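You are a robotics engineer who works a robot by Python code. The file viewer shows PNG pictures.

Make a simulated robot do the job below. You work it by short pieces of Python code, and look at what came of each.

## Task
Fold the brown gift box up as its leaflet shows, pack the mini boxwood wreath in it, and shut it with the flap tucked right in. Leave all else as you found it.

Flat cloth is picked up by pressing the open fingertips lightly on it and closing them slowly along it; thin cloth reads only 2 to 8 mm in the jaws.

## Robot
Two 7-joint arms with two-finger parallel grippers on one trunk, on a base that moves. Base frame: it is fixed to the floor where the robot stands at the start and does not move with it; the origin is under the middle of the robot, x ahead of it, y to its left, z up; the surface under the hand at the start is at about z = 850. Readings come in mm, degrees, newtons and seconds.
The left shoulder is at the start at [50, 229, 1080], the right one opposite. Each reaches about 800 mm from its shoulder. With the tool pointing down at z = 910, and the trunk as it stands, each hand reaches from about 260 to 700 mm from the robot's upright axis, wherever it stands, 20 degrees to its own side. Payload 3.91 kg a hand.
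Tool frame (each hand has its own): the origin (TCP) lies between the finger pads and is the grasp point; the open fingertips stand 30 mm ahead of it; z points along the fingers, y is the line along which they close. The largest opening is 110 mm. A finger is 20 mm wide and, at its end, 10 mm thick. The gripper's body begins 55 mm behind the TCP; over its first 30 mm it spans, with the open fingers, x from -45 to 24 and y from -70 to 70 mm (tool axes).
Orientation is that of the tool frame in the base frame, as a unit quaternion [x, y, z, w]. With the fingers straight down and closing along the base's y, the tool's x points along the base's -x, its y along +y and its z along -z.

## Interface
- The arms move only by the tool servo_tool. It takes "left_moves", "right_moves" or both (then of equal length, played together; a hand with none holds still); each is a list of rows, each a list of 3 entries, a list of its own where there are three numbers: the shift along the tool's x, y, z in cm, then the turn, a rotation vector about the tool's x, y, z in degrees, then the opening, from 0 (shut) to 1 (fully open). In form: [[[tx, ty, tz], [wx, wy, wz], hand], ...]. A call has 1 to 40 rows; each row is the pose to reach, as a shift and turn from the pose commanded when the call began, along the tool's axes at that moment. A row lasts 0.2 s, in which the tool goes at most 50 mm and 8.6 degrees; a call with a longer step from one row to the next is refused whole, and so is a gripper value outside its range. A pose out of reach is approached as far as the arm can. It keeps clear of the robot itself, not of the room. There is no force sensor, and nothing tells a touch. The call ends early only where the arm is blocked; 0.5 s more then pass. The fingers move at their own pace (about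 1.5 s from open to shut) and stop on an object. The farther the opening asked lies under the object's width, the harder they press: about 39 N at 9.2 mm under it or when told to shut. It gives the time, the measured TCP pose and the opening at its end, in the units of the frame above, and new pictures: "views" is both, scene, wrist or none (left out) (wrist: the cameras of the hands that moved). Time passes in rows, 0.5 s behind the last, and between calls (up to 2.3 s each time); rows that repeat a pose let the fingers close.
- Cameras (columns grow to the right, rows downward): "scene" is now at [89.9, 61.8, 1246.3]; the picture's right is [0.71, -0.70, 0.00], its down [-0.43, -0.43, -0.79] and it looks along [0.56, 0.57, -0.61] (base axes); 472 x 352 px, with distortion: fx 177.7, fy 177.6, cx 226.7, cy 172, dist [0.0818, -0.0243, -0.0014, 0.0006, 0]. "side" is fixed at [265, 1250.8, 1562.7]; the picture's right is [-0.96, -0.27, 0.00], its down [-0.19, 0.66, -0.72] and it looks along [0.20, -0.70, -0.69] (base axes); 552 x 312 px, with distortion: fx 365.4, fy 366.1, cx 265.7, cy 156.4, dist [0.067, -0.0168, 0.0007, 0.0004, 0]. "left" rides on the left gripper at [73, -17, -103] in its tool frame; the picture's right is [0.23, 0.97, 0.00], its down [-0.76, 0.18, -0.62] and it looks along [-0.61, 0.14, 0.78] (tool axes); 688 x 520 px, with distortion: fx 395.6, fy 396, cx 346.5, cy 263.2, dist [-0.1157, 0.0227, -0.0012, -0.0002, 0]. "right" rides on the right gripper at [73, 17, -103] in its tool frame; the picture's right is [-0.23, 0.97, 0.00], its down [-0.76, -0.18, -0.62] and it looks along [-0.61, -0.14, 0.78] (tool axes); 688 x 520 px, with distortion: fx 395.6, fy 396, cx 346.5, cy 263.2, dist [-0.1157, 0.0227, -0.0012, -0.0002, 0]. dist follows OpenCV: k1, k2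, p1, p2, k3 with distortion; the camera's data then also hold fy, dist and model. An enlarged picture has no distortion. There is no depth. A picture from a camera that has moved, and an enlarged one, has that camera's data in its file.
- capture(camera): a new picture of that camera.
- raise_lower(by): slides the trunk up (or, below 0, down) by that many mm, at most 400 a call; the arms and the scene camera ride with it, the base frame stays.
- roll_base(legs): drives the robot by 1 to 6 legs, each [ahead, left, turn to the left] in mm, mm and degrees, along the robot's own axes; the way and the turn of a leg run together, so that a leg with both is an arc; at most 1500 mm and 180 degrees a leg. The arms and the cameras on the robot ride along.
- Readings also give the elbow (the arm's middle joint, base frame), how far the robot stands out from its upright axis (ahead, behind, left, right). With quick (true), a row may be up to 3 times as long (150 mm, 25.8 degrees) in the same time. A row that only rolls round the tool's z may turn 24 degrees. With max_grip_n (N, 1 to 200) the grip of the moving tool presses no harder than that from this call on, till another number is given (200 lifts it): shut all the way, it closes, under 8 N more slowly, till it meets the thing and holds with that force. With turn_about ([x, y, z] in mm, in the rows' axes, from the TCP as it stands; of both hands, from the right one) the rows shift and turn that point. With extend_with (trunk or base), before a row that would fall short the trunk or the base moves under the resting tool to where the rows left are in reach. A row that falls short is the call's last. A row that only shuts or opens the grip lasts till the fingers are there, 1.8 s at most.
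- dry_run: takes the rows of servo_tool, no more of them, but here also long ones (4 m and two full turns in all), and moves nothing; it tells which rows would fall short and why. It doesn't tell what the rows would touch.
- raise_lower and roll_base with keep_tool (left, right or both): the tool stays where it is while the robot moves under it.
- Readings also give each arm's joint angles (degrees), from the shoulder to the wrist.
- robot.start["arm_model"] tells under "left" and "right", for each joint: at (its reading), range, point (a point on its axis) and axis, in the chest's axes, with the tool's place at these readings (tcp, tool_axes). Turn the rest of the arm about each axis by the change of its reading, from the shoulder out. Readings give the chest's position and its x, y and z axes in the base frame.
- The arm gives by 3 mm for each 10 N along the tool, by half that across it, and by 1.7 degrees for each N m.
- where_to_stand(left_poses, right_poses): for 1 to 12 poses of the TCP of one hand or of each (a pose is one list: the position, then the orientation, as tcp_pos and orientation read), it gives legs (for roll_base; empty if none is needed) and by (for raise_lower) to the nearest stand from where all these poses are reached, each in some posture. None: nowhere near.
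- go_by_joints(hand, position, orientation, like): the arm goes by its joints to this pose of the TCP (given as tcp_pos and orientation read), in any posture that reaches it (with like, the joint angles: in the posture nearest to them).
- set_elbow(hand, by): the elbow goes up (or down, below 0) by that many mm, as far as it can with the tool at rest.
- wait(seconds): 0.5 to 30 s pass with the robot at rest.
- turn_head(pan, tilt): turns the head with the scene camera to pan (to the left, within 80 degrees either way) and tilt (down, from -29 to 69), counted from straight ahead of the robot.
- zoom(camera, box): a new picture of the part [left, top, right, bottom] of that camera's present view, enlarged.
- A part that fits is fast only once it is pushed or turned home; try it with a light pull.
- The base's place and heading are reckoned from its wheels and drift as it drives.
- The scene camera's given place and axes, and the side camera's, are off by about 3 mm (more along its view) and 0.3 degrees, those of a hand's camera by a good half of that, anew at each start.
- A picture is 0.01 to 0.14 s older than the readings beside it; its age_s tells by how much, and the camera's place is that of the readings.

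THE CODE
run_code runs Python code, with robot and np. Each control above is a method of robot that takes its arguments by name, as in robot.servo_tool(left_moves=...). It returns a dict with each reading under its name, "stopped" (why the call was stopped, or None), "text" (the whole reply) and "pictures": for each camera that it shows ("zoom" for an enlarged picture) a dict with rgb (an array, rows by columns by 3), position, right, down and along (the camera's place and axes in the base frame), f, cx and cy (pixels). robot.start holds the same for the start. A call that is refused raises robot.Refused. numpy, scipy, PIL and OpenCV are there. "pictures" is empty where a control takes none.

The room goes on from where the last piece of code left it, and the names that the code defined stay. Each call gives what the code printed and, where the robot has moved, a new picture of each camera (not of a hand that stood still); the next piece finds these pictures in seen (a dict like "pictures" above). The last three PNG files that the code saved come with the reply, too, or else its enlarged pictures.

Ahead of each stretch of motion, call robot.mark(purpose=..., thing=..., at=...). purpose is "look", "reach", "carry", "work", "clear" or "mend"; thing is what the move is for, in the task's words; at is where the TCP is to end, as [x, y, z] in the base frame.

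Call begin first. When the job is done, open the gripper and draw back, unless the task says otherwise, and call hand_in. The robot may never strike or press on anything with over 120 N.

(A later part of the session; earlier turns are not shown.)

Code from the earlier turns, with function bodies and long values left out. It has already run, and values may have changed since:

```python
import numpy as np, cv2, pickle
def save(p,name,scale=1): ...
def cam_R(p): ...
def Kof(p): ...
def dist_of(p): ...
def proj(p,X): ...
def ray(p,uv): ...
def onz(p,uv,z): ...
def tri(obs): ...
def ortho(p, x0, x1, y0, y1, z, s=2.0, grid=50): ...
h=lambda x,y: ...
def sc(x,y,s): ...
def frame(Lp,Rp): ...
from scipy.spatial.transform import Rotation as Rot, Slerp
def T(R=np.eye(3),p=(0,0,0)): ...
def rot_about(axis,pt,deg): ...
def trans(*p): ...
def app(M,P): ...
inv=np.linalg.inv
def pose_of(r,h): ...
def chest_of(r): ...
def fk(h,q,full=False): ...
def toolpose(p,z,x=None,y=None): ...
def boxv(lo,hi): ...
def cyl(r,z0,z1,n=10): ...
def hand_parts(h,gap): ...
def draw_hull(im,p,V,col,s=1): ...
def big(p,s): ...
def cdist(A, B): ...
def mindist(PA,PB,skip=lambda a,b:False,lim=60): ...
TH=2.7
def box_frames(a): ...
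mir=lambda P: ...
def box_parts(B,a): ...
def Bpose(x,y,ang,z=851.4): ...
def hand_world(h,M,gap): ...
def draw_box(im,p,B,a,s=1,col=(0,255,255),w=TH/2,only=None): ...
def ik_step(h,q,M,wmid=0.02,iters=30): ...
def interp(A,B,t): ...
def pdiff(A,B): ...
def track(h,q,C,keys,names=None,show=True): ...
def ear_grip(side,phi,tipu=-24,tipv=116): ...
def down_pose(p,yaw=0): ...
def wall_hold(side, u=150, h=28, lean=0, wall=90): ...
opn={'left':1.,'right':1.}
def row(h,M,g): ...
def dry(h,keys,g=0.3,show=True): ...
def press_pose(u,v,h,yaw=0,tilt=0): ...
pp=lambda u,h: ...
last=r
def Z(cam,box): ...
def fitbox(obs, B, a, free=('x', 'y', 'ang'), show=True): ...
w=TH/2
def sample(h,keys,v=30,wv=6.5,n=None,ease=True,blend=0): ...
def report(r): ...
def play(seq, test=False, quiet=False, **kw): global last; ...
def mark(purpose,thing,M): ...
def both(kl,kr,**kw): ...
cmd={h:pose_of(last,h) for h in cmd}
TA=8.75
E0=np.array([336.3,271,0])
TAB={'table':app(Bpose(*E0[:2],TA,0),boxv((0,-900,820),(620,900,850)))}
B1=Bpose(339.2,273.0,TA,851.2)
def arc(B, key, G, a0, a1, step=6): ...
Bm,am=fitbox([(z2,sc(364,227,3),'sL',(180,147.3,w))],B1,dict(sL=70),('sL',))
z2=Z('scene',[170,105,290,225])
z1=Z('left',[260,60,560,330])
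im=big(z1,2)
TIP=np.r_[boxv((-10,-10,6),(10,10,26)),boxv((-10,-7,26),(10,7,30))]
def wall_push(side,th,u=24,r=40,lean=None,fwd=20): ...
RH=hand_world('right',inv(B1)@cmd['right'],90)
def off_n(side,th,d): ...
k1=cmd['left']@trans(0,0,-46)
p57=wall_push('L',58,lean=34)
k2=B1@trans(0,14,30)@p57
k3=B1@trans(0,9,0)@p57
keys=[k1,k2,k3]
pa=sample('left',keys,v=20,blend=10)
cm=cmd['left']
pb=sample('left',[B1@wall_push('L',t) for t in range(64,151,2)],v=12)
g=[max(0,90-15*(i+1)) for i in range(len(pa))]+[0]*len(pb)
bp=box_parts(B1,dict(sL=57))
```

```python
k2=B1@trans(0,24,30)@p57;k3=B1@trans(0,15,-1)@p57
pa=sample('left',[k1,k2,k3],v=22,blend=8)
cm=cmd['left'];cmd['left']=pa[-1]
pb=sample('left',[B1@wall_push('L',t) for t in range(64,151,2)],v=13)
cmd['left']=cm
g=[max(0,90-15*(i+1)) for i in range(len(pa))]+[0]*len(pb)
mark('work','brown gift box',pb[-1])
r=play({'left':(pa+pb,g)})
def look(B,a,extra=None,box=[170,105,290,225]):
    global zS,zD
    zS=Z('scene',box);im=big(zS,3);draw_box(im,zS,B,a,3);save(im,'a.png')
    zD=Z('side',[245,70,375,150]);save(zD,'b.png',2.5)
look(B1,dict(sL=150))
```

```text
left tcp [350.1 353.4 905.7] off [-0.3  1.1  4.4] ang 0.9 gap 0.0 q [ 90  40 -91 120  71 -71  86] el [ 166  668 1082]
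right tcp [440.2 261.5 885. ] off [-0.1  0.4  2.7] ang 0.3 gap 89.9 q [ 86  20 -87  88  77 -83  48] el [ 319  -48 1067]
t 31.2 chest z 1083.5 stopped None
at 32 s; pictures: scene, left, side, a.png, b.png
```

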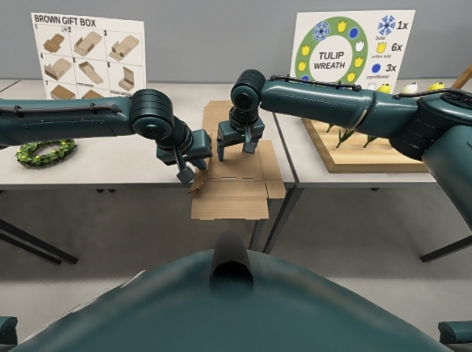

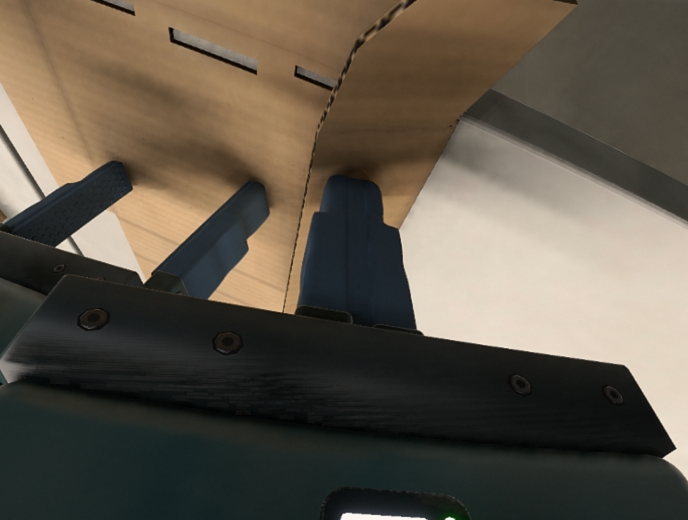

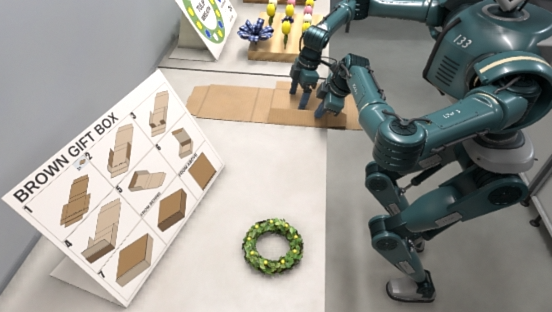

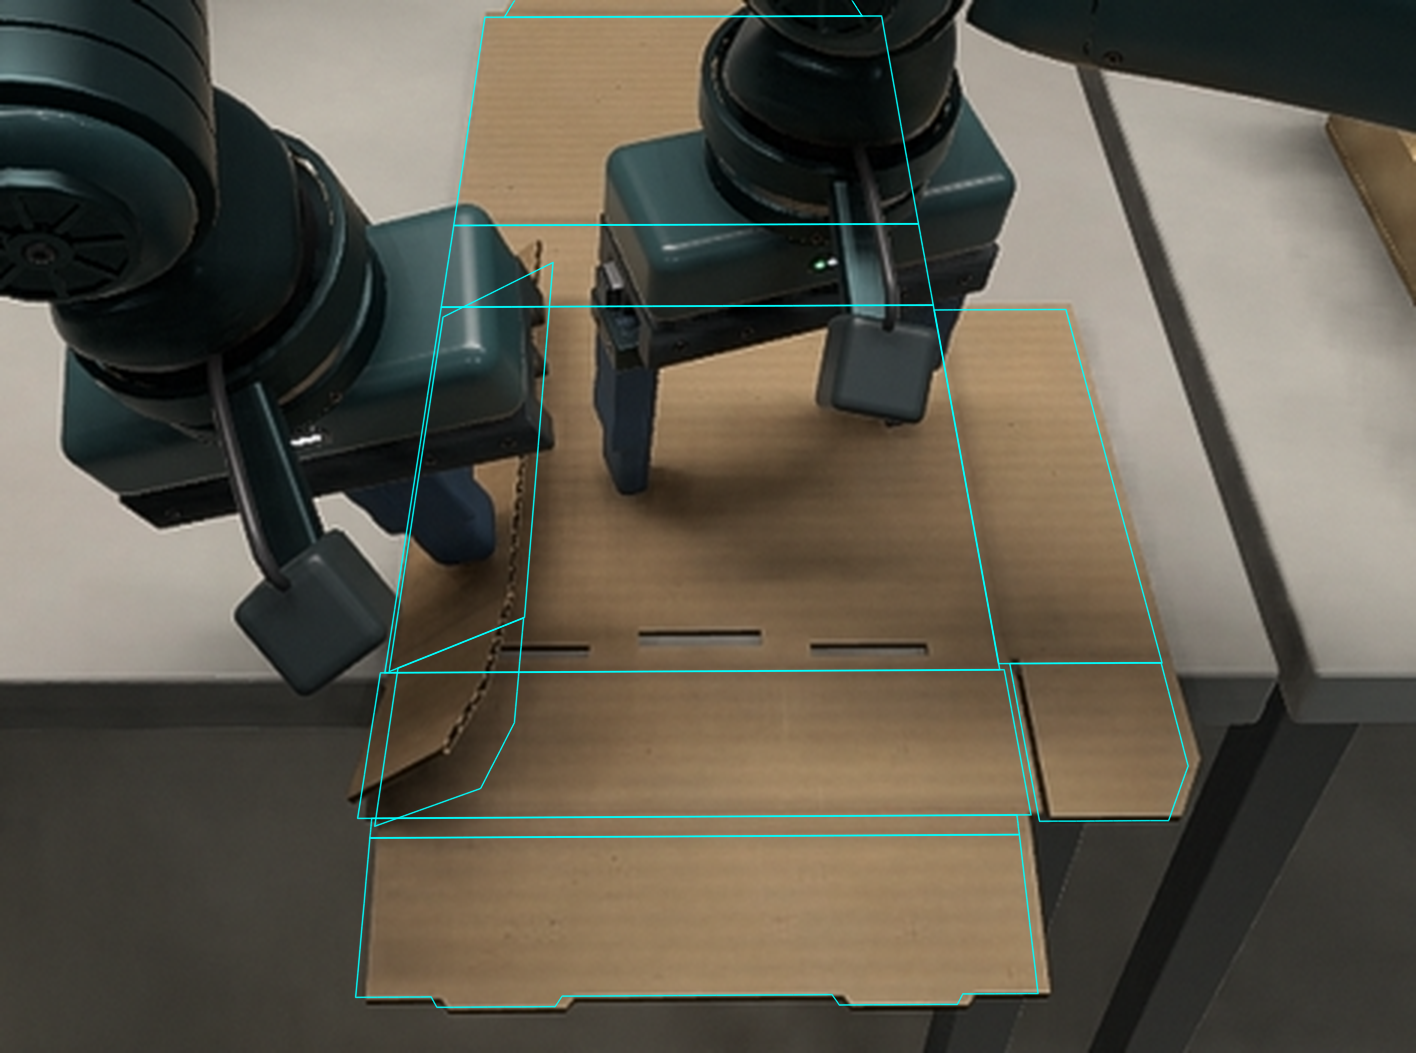

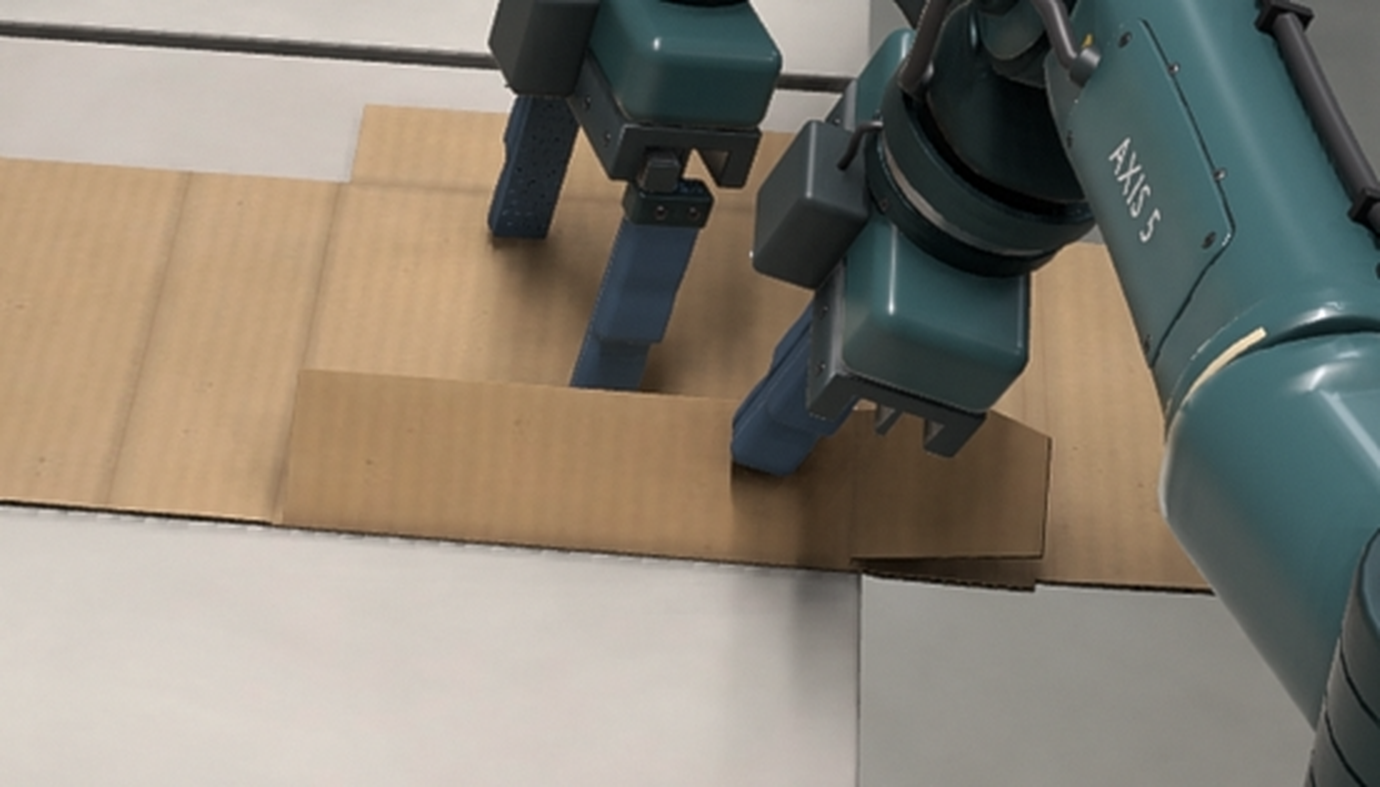

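```python
o2=[(zS,sc(*uv,3),k,X) for uv,k,X in [((367,999),'iw',(-110.4,90.5,w)),((1049,991),'iw',(-110.4,-90.5,w)),((1181,816),'eR',(-56.2,-136.8,w)),((1070,305),'sR',(180,-147.3,w)),((485,13),'lid',(409,96.5,w)),((539,241),'sL',(180,147.3,0)),((446,750),'eL',(-56.2,136.8,0)),((349,799),'eL',(-56.2,99.5,0))]]
B2,a2=fitbox(o2,B1,dict(sL=135,eL=-10),('x','y','ang','sL','eL'))
pb=sample('left',[B1@wall_push('L',t) for t in range(140,63,-4)]+[B1@trans(0,8,0)@p57],v=16)
mark('clear','brown gift box',pb[-1])
r=play({'left':(pb,0)})
look(B2,dict(sL=75))
```

```text
{'x': 340.5, 'y': 270.2, 'ang': 9.1, 'sL': 139.9, 'eL': -11.4} res mm [1.  0.8 0.9 0.5 1.7 0.8 1.1 0.8]
left tcp [338.7 424.8 905.3] off [-0.6  0.2 -1.4] ang 0.4 gap 0.0 q [ 81  63 -86 124  81 -50  68] el [  57  738 1060]
right tcp [440.3 261.5 885. ] off [-0.   0.4  2.7] ang 0.2 gap 89.9 q [ 86  20 -87  88  77 -83  48] el [ 318  -46 1067]
t 33.9 chest z 1084.2 stopped None
at 34 s; pictures: scene, left, side, a.png, b.png
```

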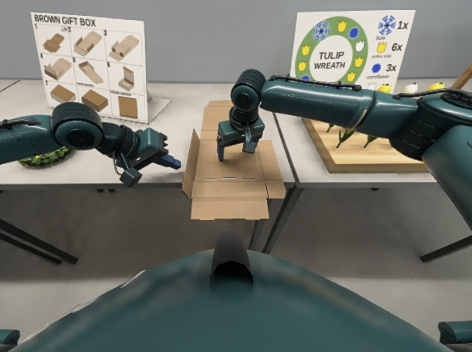

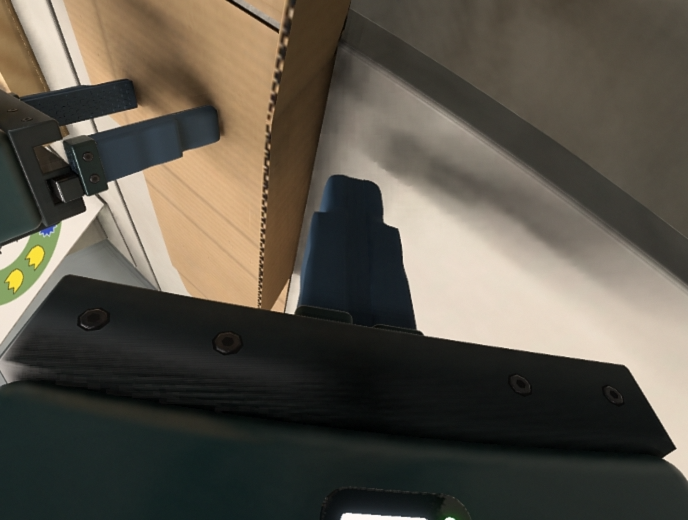

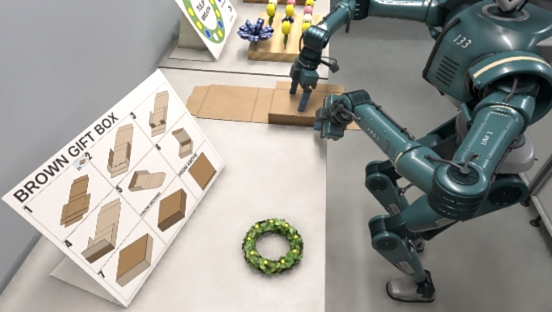

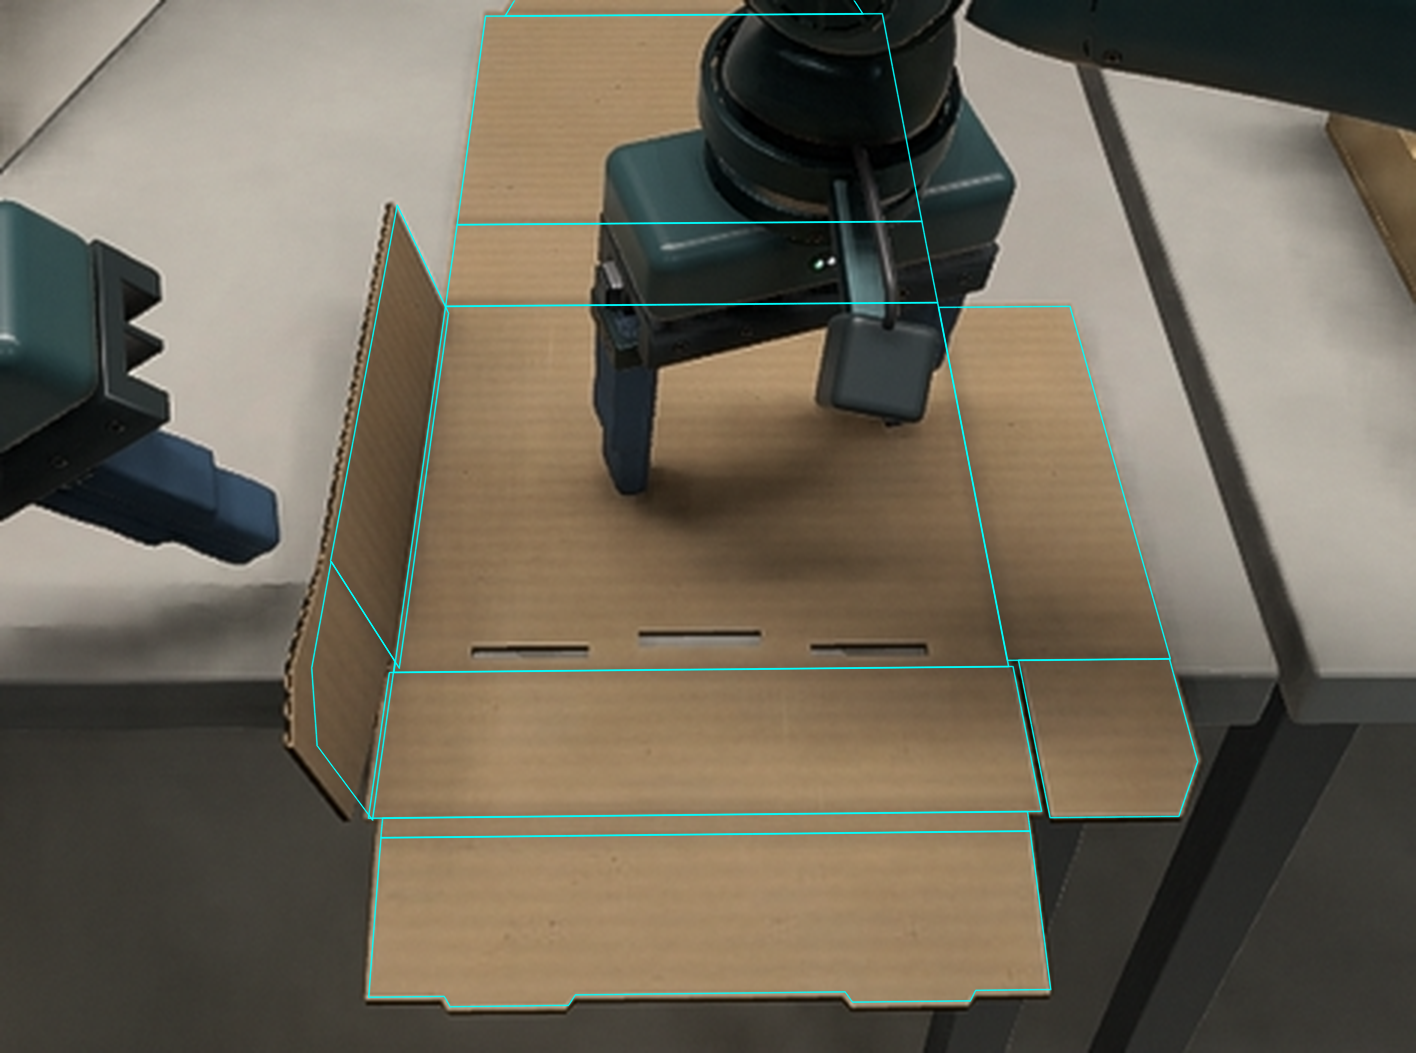

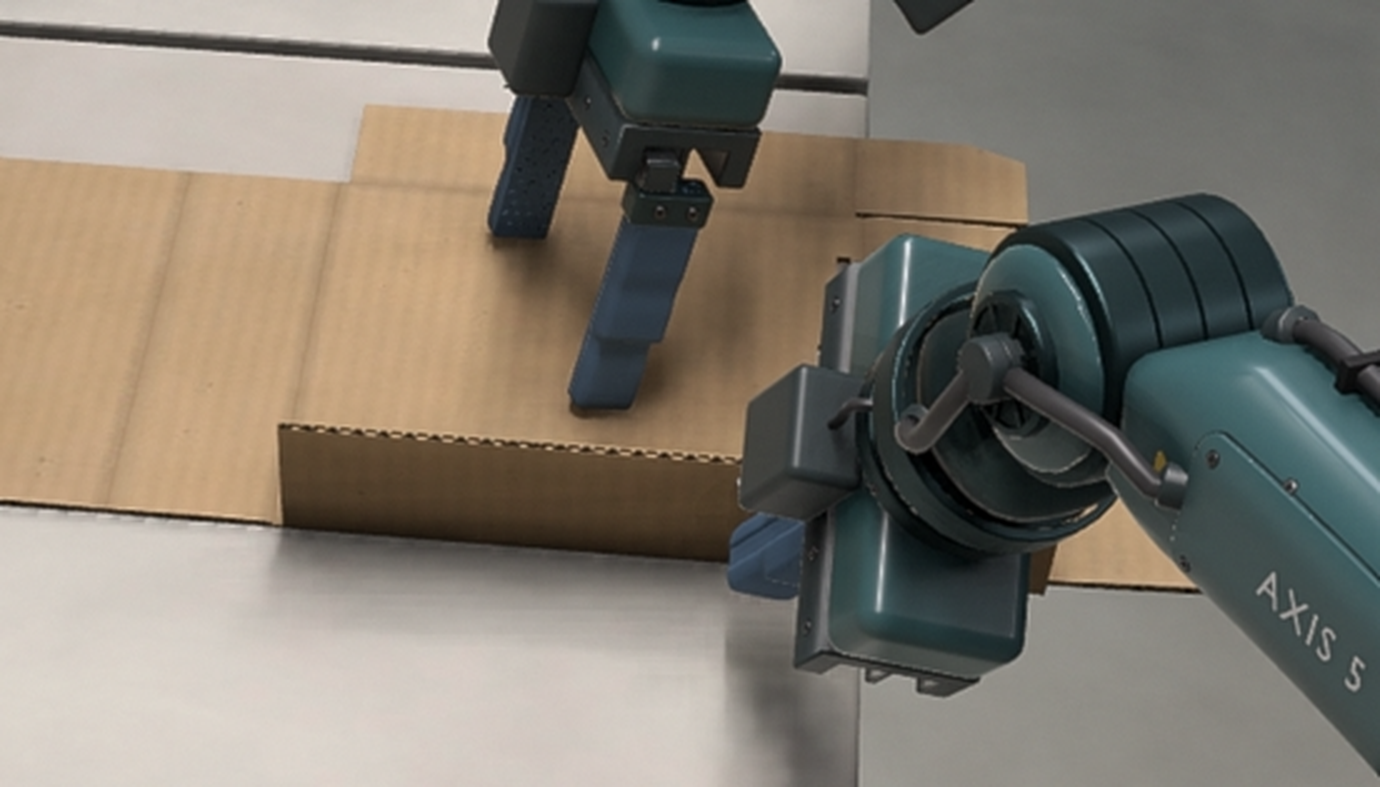

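```python
o2=[(zS,sc(*uv,3),k,X) for uv,k,X in [((367,999),'iw',(-110.4,90.5,w)),((1049,991),'iw',(-110.4,-90.5,w)),((1181,816),'eR',(-56.2,-136.8,w)),((1070,305),'sR',(180,-147.3,w)),((485,13),'lid',(409,96.5,w)),((391,204),'sL',(180,147.3,0)),((290,744),'eL',(-56.2,136.8,0)),((347,819),'eL',(-56.2,99.5,0))]]
B2,a2=fitbox(o2,B1,dict(sL=75,eL=-10),('x','y','ang','sL','eL'))
flip=T(np.diag([-1.,-1,1]))
gl2=ear_grip('L',90,-33,118)@flip
HL=hand_world('left',box_frames(a2)['eL']@gl2,3)
C=inv(B2)@chest_of(last)
track('left',last['left_joint angles'],C,[box_frames(a2)['eL']@gl2@trans(0,0,-45)@T(Rot.from_euler('z',x,degrees=True).as_matrix()) for x in (120,60,0)]+[box_frames(dict(sL=82,eL=x))['eL']@gl2 for x in (0,50,100,148)])
for ph,tu in ((62,-28),(70,-30)):
    g=ear_grip('R',ph,tu,117);print('phi',ph,mindist(hand_world('right',B2@g,30),TAB))
    A=[dict(sR=x) for x in (0,30,60,90,115,136,105,80)]+[dict(sR=80,eR=x) for x in (30,60,90,110,125,143)]
    for a in A[4:]:
        H=hand_world('right',box_frames(a)['eR']@g,3)
        print(a,mindist(H,HL),mindist(H,box_parts(np.eye(4),{**a2,**a}),lambda a,b:b=='eR'))
    track('right',last['right_joint angles'],C,[pp(104,60),g@trans(0,0,-60)]+[box_frames(a)['eR']@g for a in A])
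```

```text
{'x': 340.8, 'y': 270.4, 'ang': 9.0, 'sL': 74.3, 'eL': -5.9} res mm [1.1 0.8 1.  0.2 1.1 0.6 1.  0.7]
l 0 [ 93  49 -85 120 100 -80 126] margin 24 err 0.0 elbow [-143.  455.  247.]
l 1 [ 121   45 -118  120  113  -61  172] margin 0 err 8.1 elbow [-158.  442.  344.]
l 2 [ 154   11 -147  122  164  -31  172] margin 0 err 78.4 elbow [-217.  283.  502.]
l 3 [ 150   -4 -147  120  164  -26  172] margin 0 err 76.9 elbow [-197.  203.  492.]
l 4 [ 149  -19 -147  105  164  -42  172] margin 0 err 109.4 elbow [-204.  125.  473.]
l 5 [ 138  -23 -147   82  164  -67  172] margin 0 err 156.9 elbow [-167.  105.  432.]
l 6 [ 116   27 -121  101  114  -61   32] margin 25 err 172.4 elbow [-102.  358.  347.]
phi 62 (np.float64(14.2), 'f-tip', 'table')
{'sR': 115} (np.float64(55.3), 'body', 'body') (np.float64(8.6), 'f+tip', 'fw')
{'sR': 136} (np.float64(26.1), 'joint', 'body') (np.float64(1.7), 'f+tip', 'fw')
{'sR': 105} (60, None, None) (np.float64(11.4), 'f+tip', 'fw')
{'sR': 80} (60, None, None) (np.float64(14.7), 'f-tip', 'fw')
{'sR': 80, 'eR': 30} (60, None, None) (np.float64(16.4), 'f-tip', 'fw')
{'sR': 80, 'eR': 60} (np.float64(16.7), 'cam', 'body') (np.float64(19.6), 'f-tip', 'fw')
{'sR': 80, 'eR': 90} (np.float64(26.5), 'cam', 'body') (np.float64(20.3), 'f+tip', 'sR')
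{'sR': 80, 'eR': 110} (60, None, None) (np.float64(15.1), 'f+tip', 'sR')
{'sR': 80, 'eR': 125} (60, None, None) (np.float64(9.8), 'f+tip', 'sR')
{'sR': 80, 'eR': 143} (60, None, None) (np.float64(2.5), 'f+tip', 'sR')
r 0 [ 93  20 -86  87  84 -87  47] margin 28 err 0.0 elbow [ -74. -308.  250.]
r 1 [-25  57  -5 119 153 -37 -19] margin 11 err 0.0 elbow [-428. -479.   72.]
r 2 [-11  51 -17 118 138 -31  -6] margin 25 err 0.0 elbow [-393. -455.   32.]
r 3 [ 31  75 -56 134  73 -19  65] margin 10 err 0.0 elbow [-315. -515.  157.]
r 4 [ 47  59 -56 140  54 -68  82] margin 3 err 0.0 elbow [-238. -478.  123.]
r 5 [  73   37  -77  135   53 -103   89] margin 8 err 0.0 elbow [-123. -391.  159.]
r 6 [ 100   16 -106  124   69 -104  100] margin 10 err 0.0 elbow [ -71. -288.  278.]
r 7 [ 111   -6 -122  111   85 -102   99] margin 13 err 0.0 elbow [ -80. -174.  333.]
r 8 [ 115   18 -117  129   74  -82  106] margin 15 err 0.0 elbow [ -96. -302.  351.]
r 9 [ 109   43 -115  138   60  -66  105] margin 5 err 0.0 elbow [-144. -419.  304.]
r 10 [ 106   29 -108  129   72  -82  133] margin 15 err 0.0 elbow [-102. -357.  305.]
r 11 [ 106   20 -106  114   86  -89  153] margin 18 err 0.0 elbow [ -83. -309.  309.]
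r 12 [ 109   13 -112   98  103  -88  168] margin 4 err 0.0 elbow [ -80. -275.  328.]
r 13 [ 117    7 -126   87  123  -82  172] margin 0 err 0.0 elbow [ -89. -244.  362.]
r 14 [ 121    1 -138   81  140  -78  172] margin 0 err 0.5 elbow [ -97. -217.  381.]
r 15 [ 122   -2 -147   75  157  -77  172] margin 0 err 15.5 elbow [-100. -200.  385.]
phi 70 (np.float64(14.8), 'side', 'table')
{'sR': 115} (np.float64(51.5), 'body', 'body') (np.float64(9.7), 'f+tip', 'fw')
{'sR': 136} (np.float64(1.0), 'joint', 'body') (np.float64(2.6), 'f+tip', 'fw')
{'sR': 105} (60, None, None) (np.float64(12.7), 'f+tip', 'fw')
{'sR': 80} (60, None, None) (np.float64(16.0), 'f-tip', 'fw')
{'sR': 80, 'eR': 30} (60, None, None) (np.float64(17.9), 'f-tip', 'fw')
{'sR': 80, 'eR': 60} (np.float64(33.6), 'cam', 'body') (np.float64(21.3), 'f-tip', 'fw')
{'sR': 80, 'eR': 90} (np.float64(33.3), 'cam', 'body') (np.float64(21.8), 'f+tip', 'sR')
{'sR': 80, 'eR': 110} (60, None, None) (np.float64(16.4), 'f+tip', 'sR')
{'sR': 80, 'eR': 125} (60, None, None) (np.float64(11.0), 'f+tip', 'sR')
{'sR': 80, 'eR': 143} (60, None, None) (np.float64(3.4), 'f+tip', 'sR')
r 0 [ 93  20 -86  87  84 -87  47] margin 28 err 0.0 elbow [ -74. -308.  250.]
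r 1 [-14  62 -14 112 157 -46 -20] margin 7 err 0.0 elbow [-392. -491.   84.]
r 2 [ -5  52 -20 113 140 -41  -6] margin 24 err 0.0 elbow [-372. -459.   35.]
r 3 [ 25  71 -44 129  98 -30  42] margin 15 err 0.0 elbow [-313. -509.  137.]
r 4 [ 49  57 -53 136  67 -71  74] margin 8 err 0.0 elbow [-230. -473.  122.]
r 5 [  75   36  -76  130   64 -101   87] margin 13 err 0.0 elbow [-119. -391.  171.]
r 6 [ 100   16 -104  119   77 -103   96] margin 12 err 0.0 elbow [ -72. -289.  281.]
r 7 [ 111   -5 -121  106   91 -102   95] margin 13 err 0.0 elbow [ -79. -177.  331.]
r 8 [ 115   19 -116  124   83  -81   99] margin 20 err 0.0 elbow [ -97. -308.  349.]
r 9 [ 109   44 -112  133   73  -65   95] margin 10 err 0.0 elbow [-147. -423.  303.]
r 10 [ 107   33 -107  126   79  -77  126] margin 17 err 0.0 elbow [-111. -374.  305.]
r 11 [ 106   24 -105  114   90  -83  149] margin 23 err 0.0 elbow [ -92. -334.  308.]
r 12 [ 108   19 -110  101  103  -84  167] margin 5 err 0.0 elbow [ -86. -306.  321.]
r 13 [ 118   12 -125   93  121  -75  172] margin 0 err 0.7 elbow [ -96. -274.  366.]
r 14 [ 125    5 -139   88  141  -68  172] margin 0 err 0.5 elbow [-108. -238.  398.]
r 15 [ 127    1 -147   83  158  -66  172] margin 0 err 20.9 elbow [-113. -216.  407.]
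at 34 s; pictures: none, as the robot has not moved
```

```python
Rz=lambda x:T(Rot.from_euler('z',x,degrees=True).as_matrix())
Ry=lambda x:T(Rot.from_euler('y',x,degrees=True).as_matrix())
Rx=lambda x:T(Rot.from_euler('x',x,degrees=True).as_matrix())
eLg=box_frames(a2)['eL']@gl2
track('left',last['left_joint angles'],C,[eLg@trans(0,0,-45)@Rz(x) for x in (-120,-60,0)]+[box_frames(dict(sL=82,eL=x))['eL']@gl2 for x in (0,50,100,148)])
kl=[eLg@trans(0,0,-45)@Rz(x) for x in (-120,-60,0)]+[eLg]
for ph,sw in ((55,80),(62,76),(62,86),(70,86)):
    g=ear_grip('R',ph,-28,117)
    A=[dict(sR=x) for x in (0,30,60,90,115,136,105,sw)]+[dict(sR=sw,eR=x) for x in (30,60,90,110,120,126,132,138,144)]
    kr=[pp(104,60),g@trans(0,0,-60)]+[box_frames(a)['eR']@g for a in A]
    kl2=kl+[kl[-1]]*(len(kr)-len(kl))
    r=robot.dry_run(left_moves=[row('left',B2@M,0.1) for M in kl2],right_moves=[row('right',B2@M,0.1) for M in kr]);print(ph,sw,len(kr),r['text'])
```

```text
l 0 [ 94  49 -86 120 100 -80   6] margin 24 err 0.0 elbow [-143.  455.  249.]
l 1 [ 94  49 -86 120 101 -80 -54] margin 24 err 0.0 elbow [-143.  456.  250.]
l 2 [  94   49  -86  120  101  -80 -114] margin 24 err 0.0 elbow [-143.  456.  250.]
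l 3 [  94   40  -93  118   94  -80 -102] margin 26 err 0.0 elbow [-113.  420.  249.]
l 4 [ 97  34 -96 113  96 -78 -51] margin 31 err 0.0 elbow [-97. 393. 264.]
l 5 [ 99  31 -99 106  99 -76  -6] margin 38 err 0.0 elbow [-90. 378. 273.]
l 6 [ 100   32 -101  101  100  -75   36] margin 39 err 0.0 elbow [-93. 382. 278.]
55 80 19 left hand would fall short: row 3, 4, 5, 6, 7, 8, 9, 10, 11, 12, 13, 14, 15, 16, 17, 18, 19 (row 3: joint 6, 7 at its end (1 is at the shoulder); short by 1.0 mm and 76.0 degrees; another posture of the arm reaches the last pose; with extend_with the robot looks for a place from which the rows are in reach)
right hand would fall short: row 19 (row 19: joint 3, 7 at its end (1 is at the shoulder); short by 4.0 mm and 6.0 degrees; another posture of the arm reaches the last pose; with extend_with the robot looks for a place from which the rows are in reach)
62 76 19 left hand would fall short: row 3, 4, 5, 6, 7, 8, 9, 10, 11, 12, 13, 14, 15, 16, 17, 18, 19 (row 3: joint 6, 7 at its end (1 is at the shoulder); short by 1.0 mm and 76.0 degrees; another posture of the arm reaches the last pose; with extend_with the robot looks for a place from which the rows are in reach)
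right hand would fall short: row 19 (row 19: joint 3, 7 at its end (1 is at the shoulder); short by 2.0 mm and 3.0 degrees; another posture of the arm reaches the last pose; with extend_with the robot looks for a place from which the rows are in reach)
62 86 19 left hand would fall short: row 3, 4, 5, 6, 7, 8, 9, 10, 11, 12, 13, 14, 15, 16, 17, 18, 19 (row 3: joint 6, 7 at its end (1 is at the shoulder); short by 1.0 mm and 76.0 degrees; another posture of the arm reaches the last pose; with extend_with the robot looks for a place from which the rows are in reach)
right hand would fall short: row 18, 19 (row 18: joint 3, 7 at its end (1 is at the shoulder); short by 5.0 mm and 7.0 degrees; another posture of the arm reaches the last pose; with extend_with the robot looks for a place from which the rows are in reach)
70 86 19 left hand would fall short: row 3, 4, 5, 6, 7, 8, 9, 10, 11, 12, 13, 14, 15, 16, 17, 18, 19 (row 3: joint 6, 7 at its end (1 is at the shoulder); short by 1.0 mm and 76.0 degrees; another posture of the arm reaches the last pose; with extend_with the robot looks for a place from which the rows are in reach)
right hand would fall short: row 18, 19 (row 18: joint 3, 7 at its end (1 is at the shoulder); short by 4.0 mm and 8.0 degrees; another posture of the arm reaches the last pose; with extend_with the robot looks for a place from which the rows are in reach)
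at 34 s; pictures: scene, side
```

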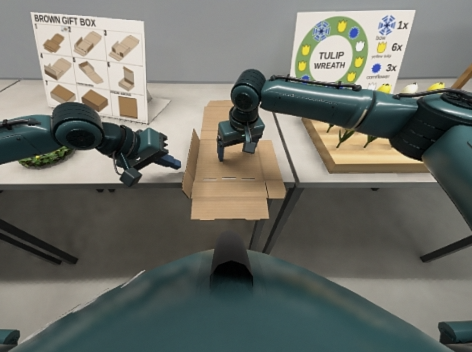

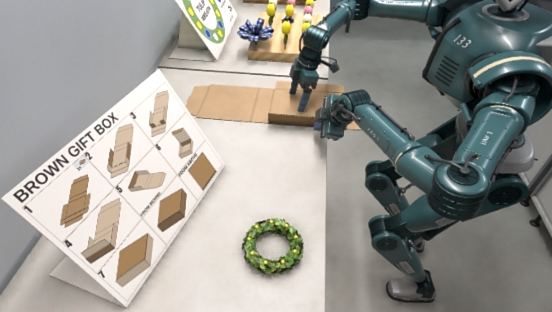

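```python
def rows_of(h,P,G):
    out=[];prev=np.zeros(3)
    for M,g in zip(P,G):
        r_=row(h,M,g/110);v=np.array(r_[1]);nv=np.linalg.norm(v)
        if nv>1e-6:
            v2=v-360*v/nv
            if np.linalg.norm(v2-prev)<np.linalg.norm(v-prev): v=v2
        prev=v;r_[1]=[float(x) for x in v];out.append(r_)
    return out
def play(seq,test=False,quiet=False,**kw):
    global last
    n=max(len(v[0]) for v in seq.values());S={}
    for h,(P,g) in seq.items():
        g=[g]*len(P) if np.isscalar(g) else list(g)
        S[h]=(list(P)+[P[-1]]*(n-len(P)),g+[g[-1]]*(n-len(g)))
    if test:
        idx=sorted(set(np.round(np.linspace(0,n-1,min(n,40))).astype(int)))
        r=robot.dry_run(**{h+'_moves':rows_of(h,[P[i] for i in idx],[g[i] for i in idx]) for h,(P,g) in S.items()});print('dry:',n,'rows;',r['text']);return r['text'].startswith('every row')
    for i0 in range(0,n,40):
        i1=min(n,i0+40)
        r=robot.servo_tool(**{h+'_moves':rows_of(h,P[i0:i1],g[i0:i1]) for h,(P,g) in S.items()},**kw)
        for h,(P,g) in S.items(): cmd[h]=P[i1-1];opn[h]=g[i1-1]/110
        last=r
        if r['stopped']:
            print('STOPPED',r['text']);report(r)
            for h in S: cmd[h]=pose_of(r,h)
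            raise RuntimeError('stopped')
    if not quiet: report(r)
    return r
def after(h,M,f):
    c=cmd[h];cmd[h]=M
    try: return f()
    finally: cmd[h]=c
def chk(h,P,G,obst,skip=lambda a,b:False):
    G=[G]*len(P) if np.isscalar(G) else G
    res=[mindist(hand_world(h,M,g),obst,skip) for M,g in zip(P,G)]
    print(h,[int(x[0]) for x in res],min(res,key=lambda x:x[0]))
TF=Bpose(*E0[:2],TA,0)
TAB={'table':app(TF,boxv((0,-900,820),(620,900,850))),'tulips':app(TF,boxv((35,-700,850),(420,-250,1050)))}
B2=Bpose(340.5,270.4,9.0,851.2)
gr=ear_grip('R',62,-28,117)
eLg=B2@box_frames(a2)['eL']@gl2
up=eLg@trans(0,0,-52)
kl=[interp(cmd['left'],up@Rz(-180+1e-3),0)]
kl=[trans(0,0,22)@cmd['left']@Rz(8)]+[interp(trans(0,0,35)@cmd['left']@Rz(x+180),up@Rz(x),t) for x,t in ((-150,.3),(-110,.7),(-60,1))]+[up]
preR=B2@gr@trans(0,0,-50)
mid=interp(B2@pp(104,60),preR,.55);mid[:3,3]=app(B2,(-45,-150,62))[0]
kr=[B2@pp(95,45),mid,preR]
pl,pr=both(kl,kr,v=35,wv=7.8,blend=25)
ob={**TAB,**box_parts(B2,a2)}
chk('left',pl,30,ob);chk('right',pr,[max(28,90-10*i) for i in range(len(pr))],ob)
print([int(mindist(hand_world('left',a,30),hand_world('right',b,60))[0]) for a,b in zip(pl,pr)])
play({'left':(pl,30),'right':(pr,28)},test=True)
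```

```text
left [3, 11, 15, 18, 20, 21, 21, 20, 20, 20, 20, 21, 21, 22, 22, 23, 23, 23, 23, 23, 23, 24, 24, 25, 26, 26, 26] (np.float64(3.2), 'f-tip', 'sL')
right [4, 16, 33, 38, 36, 34, 33, 31, 29, 27, 26, 25, 24, 23, 21, 19, 14, 9, 6, 5, 5, 7, 9, 13, 18, 21, 23] (np.float64(4.4), 'f+tip', 'base')
[60, 60, 60, 60, 60, 60, 60, 60, 60, 60, 60, 60, 60, 60, 60, 60, 60, 60, 60, 60, 60, 60, 60, 60, 60, 60, 60]
dry: 27 rows; every row is in reach
at 34 s; pictures: scene, side
```

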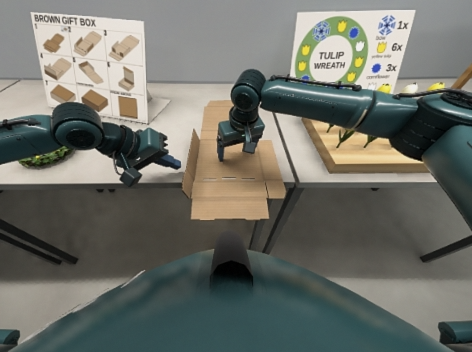

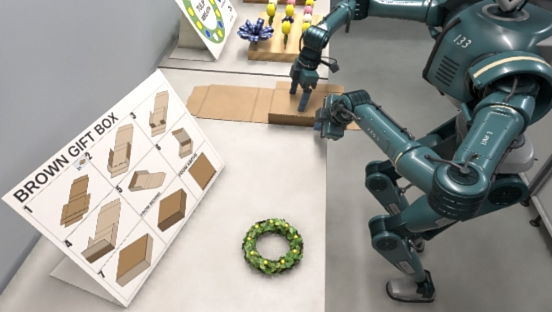

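```python
preR=B2@gr@trans(0,0,-56)
mid[:3,3]=app(B2,(-62,-178,58))[0]
kr=[B2@pp(92,45),mid,preR]
pl,pr=both(kl,kr,v=35,wv=7.8,blend=25)
pl2=after('left',pl[-1],lambda:sample('left',[eLg],v=18,n=5));pr2=after('right',pr[-1],lambda:sample('right',[B2@gr],v=18,n=5))
gL=[0,0,10,20]+[30]*(len(pl)-4)+[30,30,30,24,16];gR=[max(28,90-10*i) for i in range(len(pr))]+[28,28,28,22,16]
chk('right',pr+pr2,gR,ob);chk('left',pl+pl2,gL,ob)
mark('reach','brown gift box',B2@gr)
r=play({'left':(pl+pl2+[eLg],gL+[0]),'right':(pr+pr2+[B2@gr],gR+[0])})
look(B2,a2)
```

```text
right [4, 16, 33, 38, 36, 33, 32, 30, 27, 25, 24, 22, 20, 21, 27, 30, 30, 27, 25, 23, 22, 22, 23, 24, 26, 27, 28, 24, 17, 12, 9, 6] (np.float64(4.4), 'f-tip', 'base')
left [17, 16, 16, 18, 20, 21, 21, 20, 20, 20, 20, 21, 21, 22, 22, 23, 23, 23, 23, 23, 23, 24, 24, 25, 26, 26, 26, 22, 14, 13, 10, 6] (np.float64(6.6), 'f-tip', 'eL')
left tcp [291.3 378.6 898.8] off [ 1.   1.2 -1.5] ang 0.2 gap 2.6 q [  84   47  -84  120   92  -78 -113] el [ 136  693 1064]
right tcp [320.1 121.3 852. ] off [-1.3 -0.8  0.8] ang 0.2 gap 2.6 q [-11  51 -17 118 139 -31  -8] el [  23 -241  887]
t 41.9 chest z 1085.3 stopped None
at 42 s; pictures: scene, right, left, side, a.png, b.png
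```

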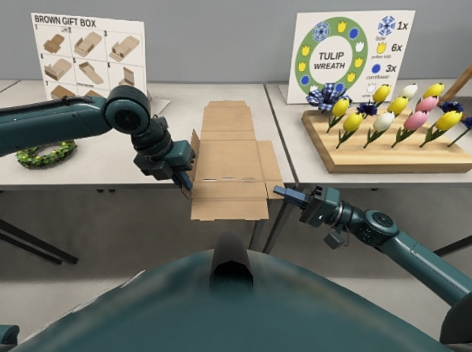

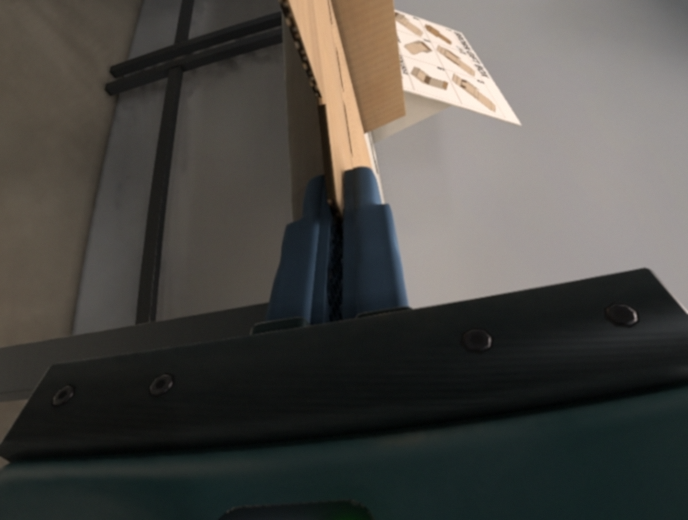

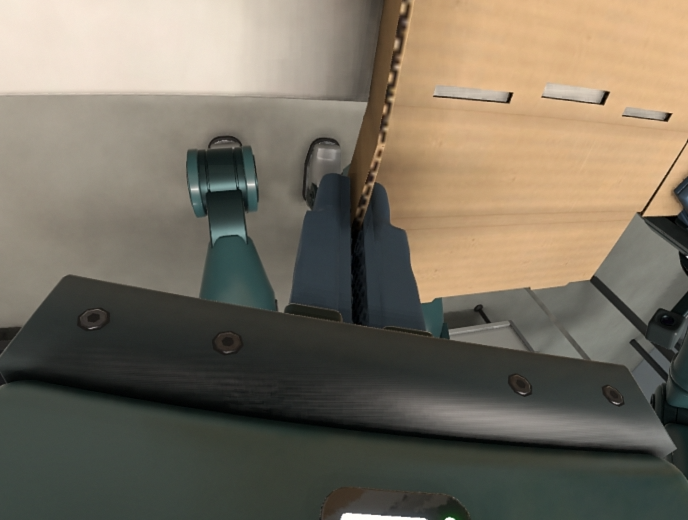

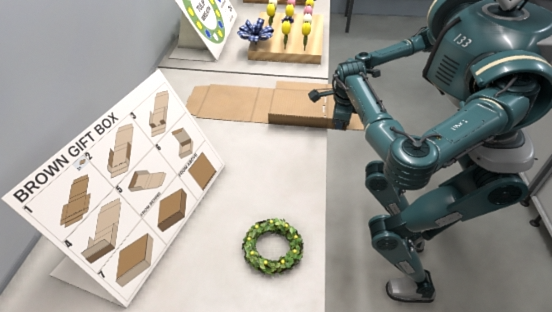

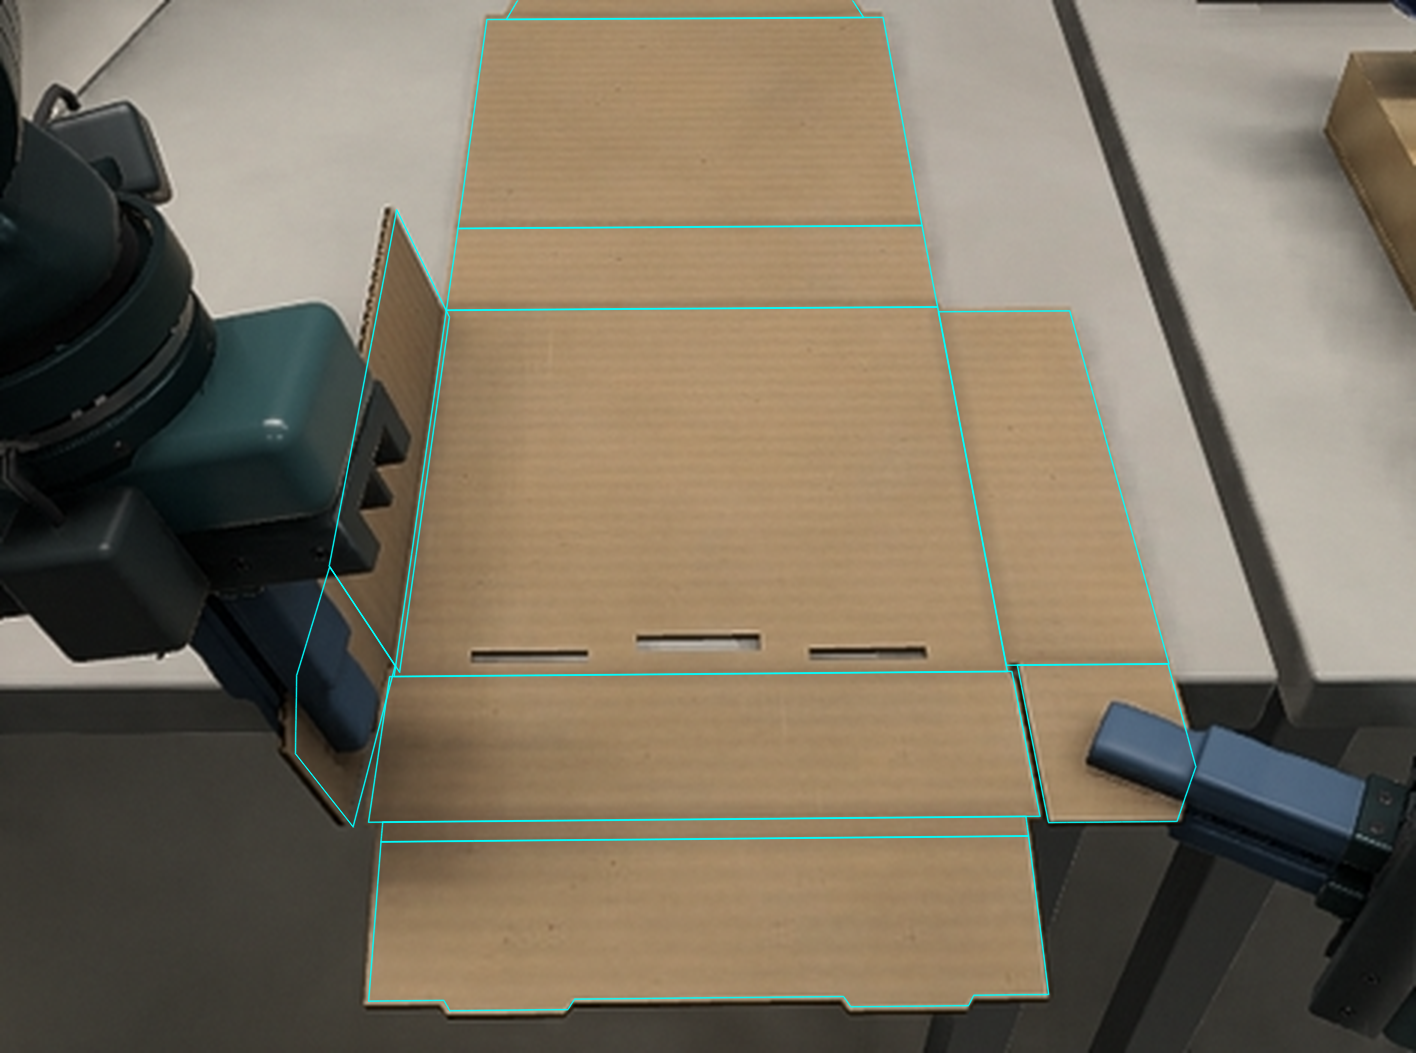

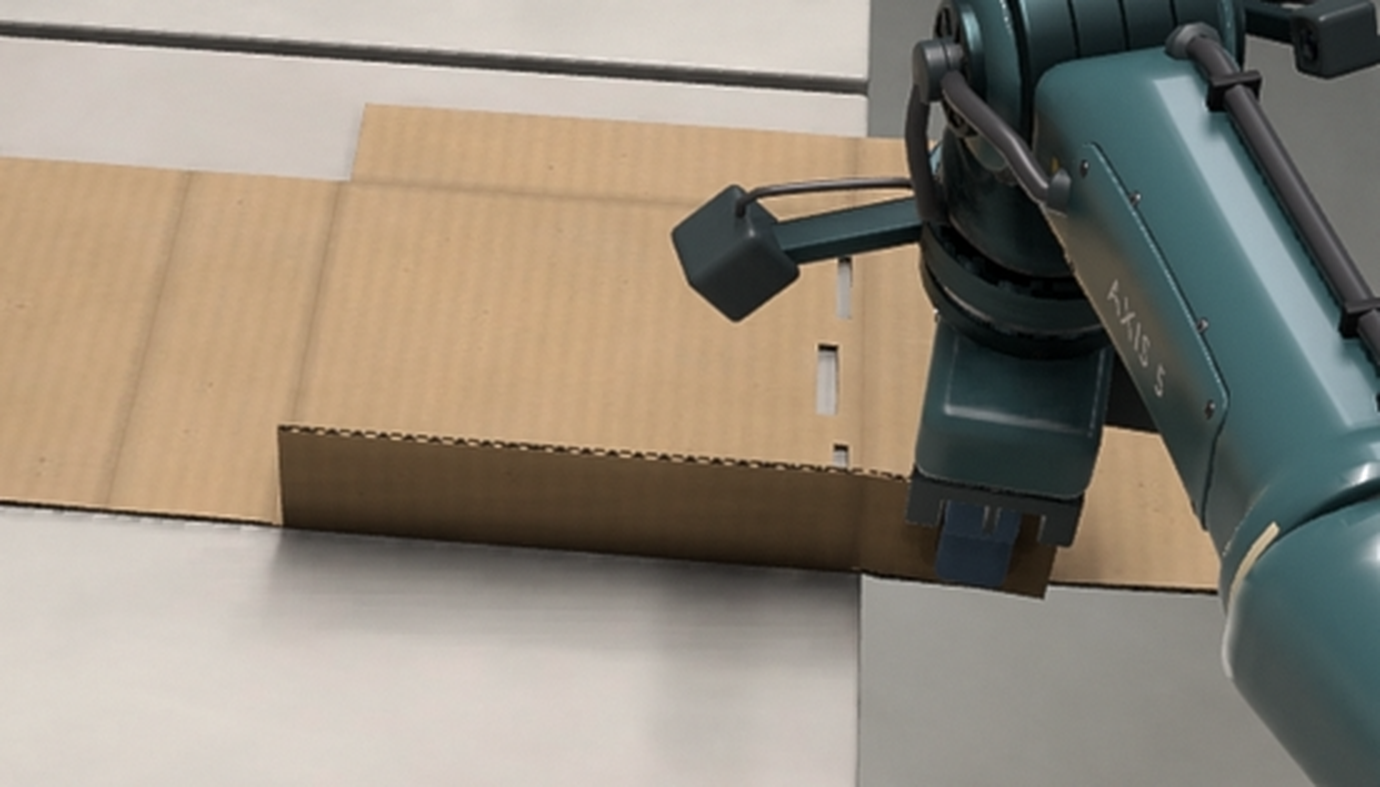

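```python
p1=sample('right',arc(B2,'eR',gr,dict(sR=0),dict(sR=137),3),wv=7)
p2=after('right',p1[-1],lambda:sample('right',arc(B2,'eR',gr,dict(sR=137),dict(sR=79),3)+arc(B2,'eR',gr,dict(sR=79,eR=0),dict(sR=79,eR=137),3),wv=7,blend=10))
play({'right':(p1+p2,0)},test=True)
if play({'right':(p1,0)},test=True):
    mark('work','brown gift box',p1[-1])
    r=play({'right':(p1,0)})
    look(B2,{**a2,'sR':137})
```

```text
dry: 52 rows; every row is in reach
dry: 22 rows; every row is in reach
left tcp [291.2 378.3 898.4] off [ 0.9  0.9 -1.9] ang 0.4 gap 2.0 q [  85   47  -85  120   92  -78 -113] el [ 138  692 1068]
right tcp [308.2 204.1 885.8] off [-0.3  0.8  2.2] ang 0.5 gap 2.1 q [ 100    0 -114  111   75 -115   97] el [ 309   61 1131]
t 46.7 chest z 1084.9 stopped None
at 47 s; pictures: scene, right, side, a.png, b.png
```

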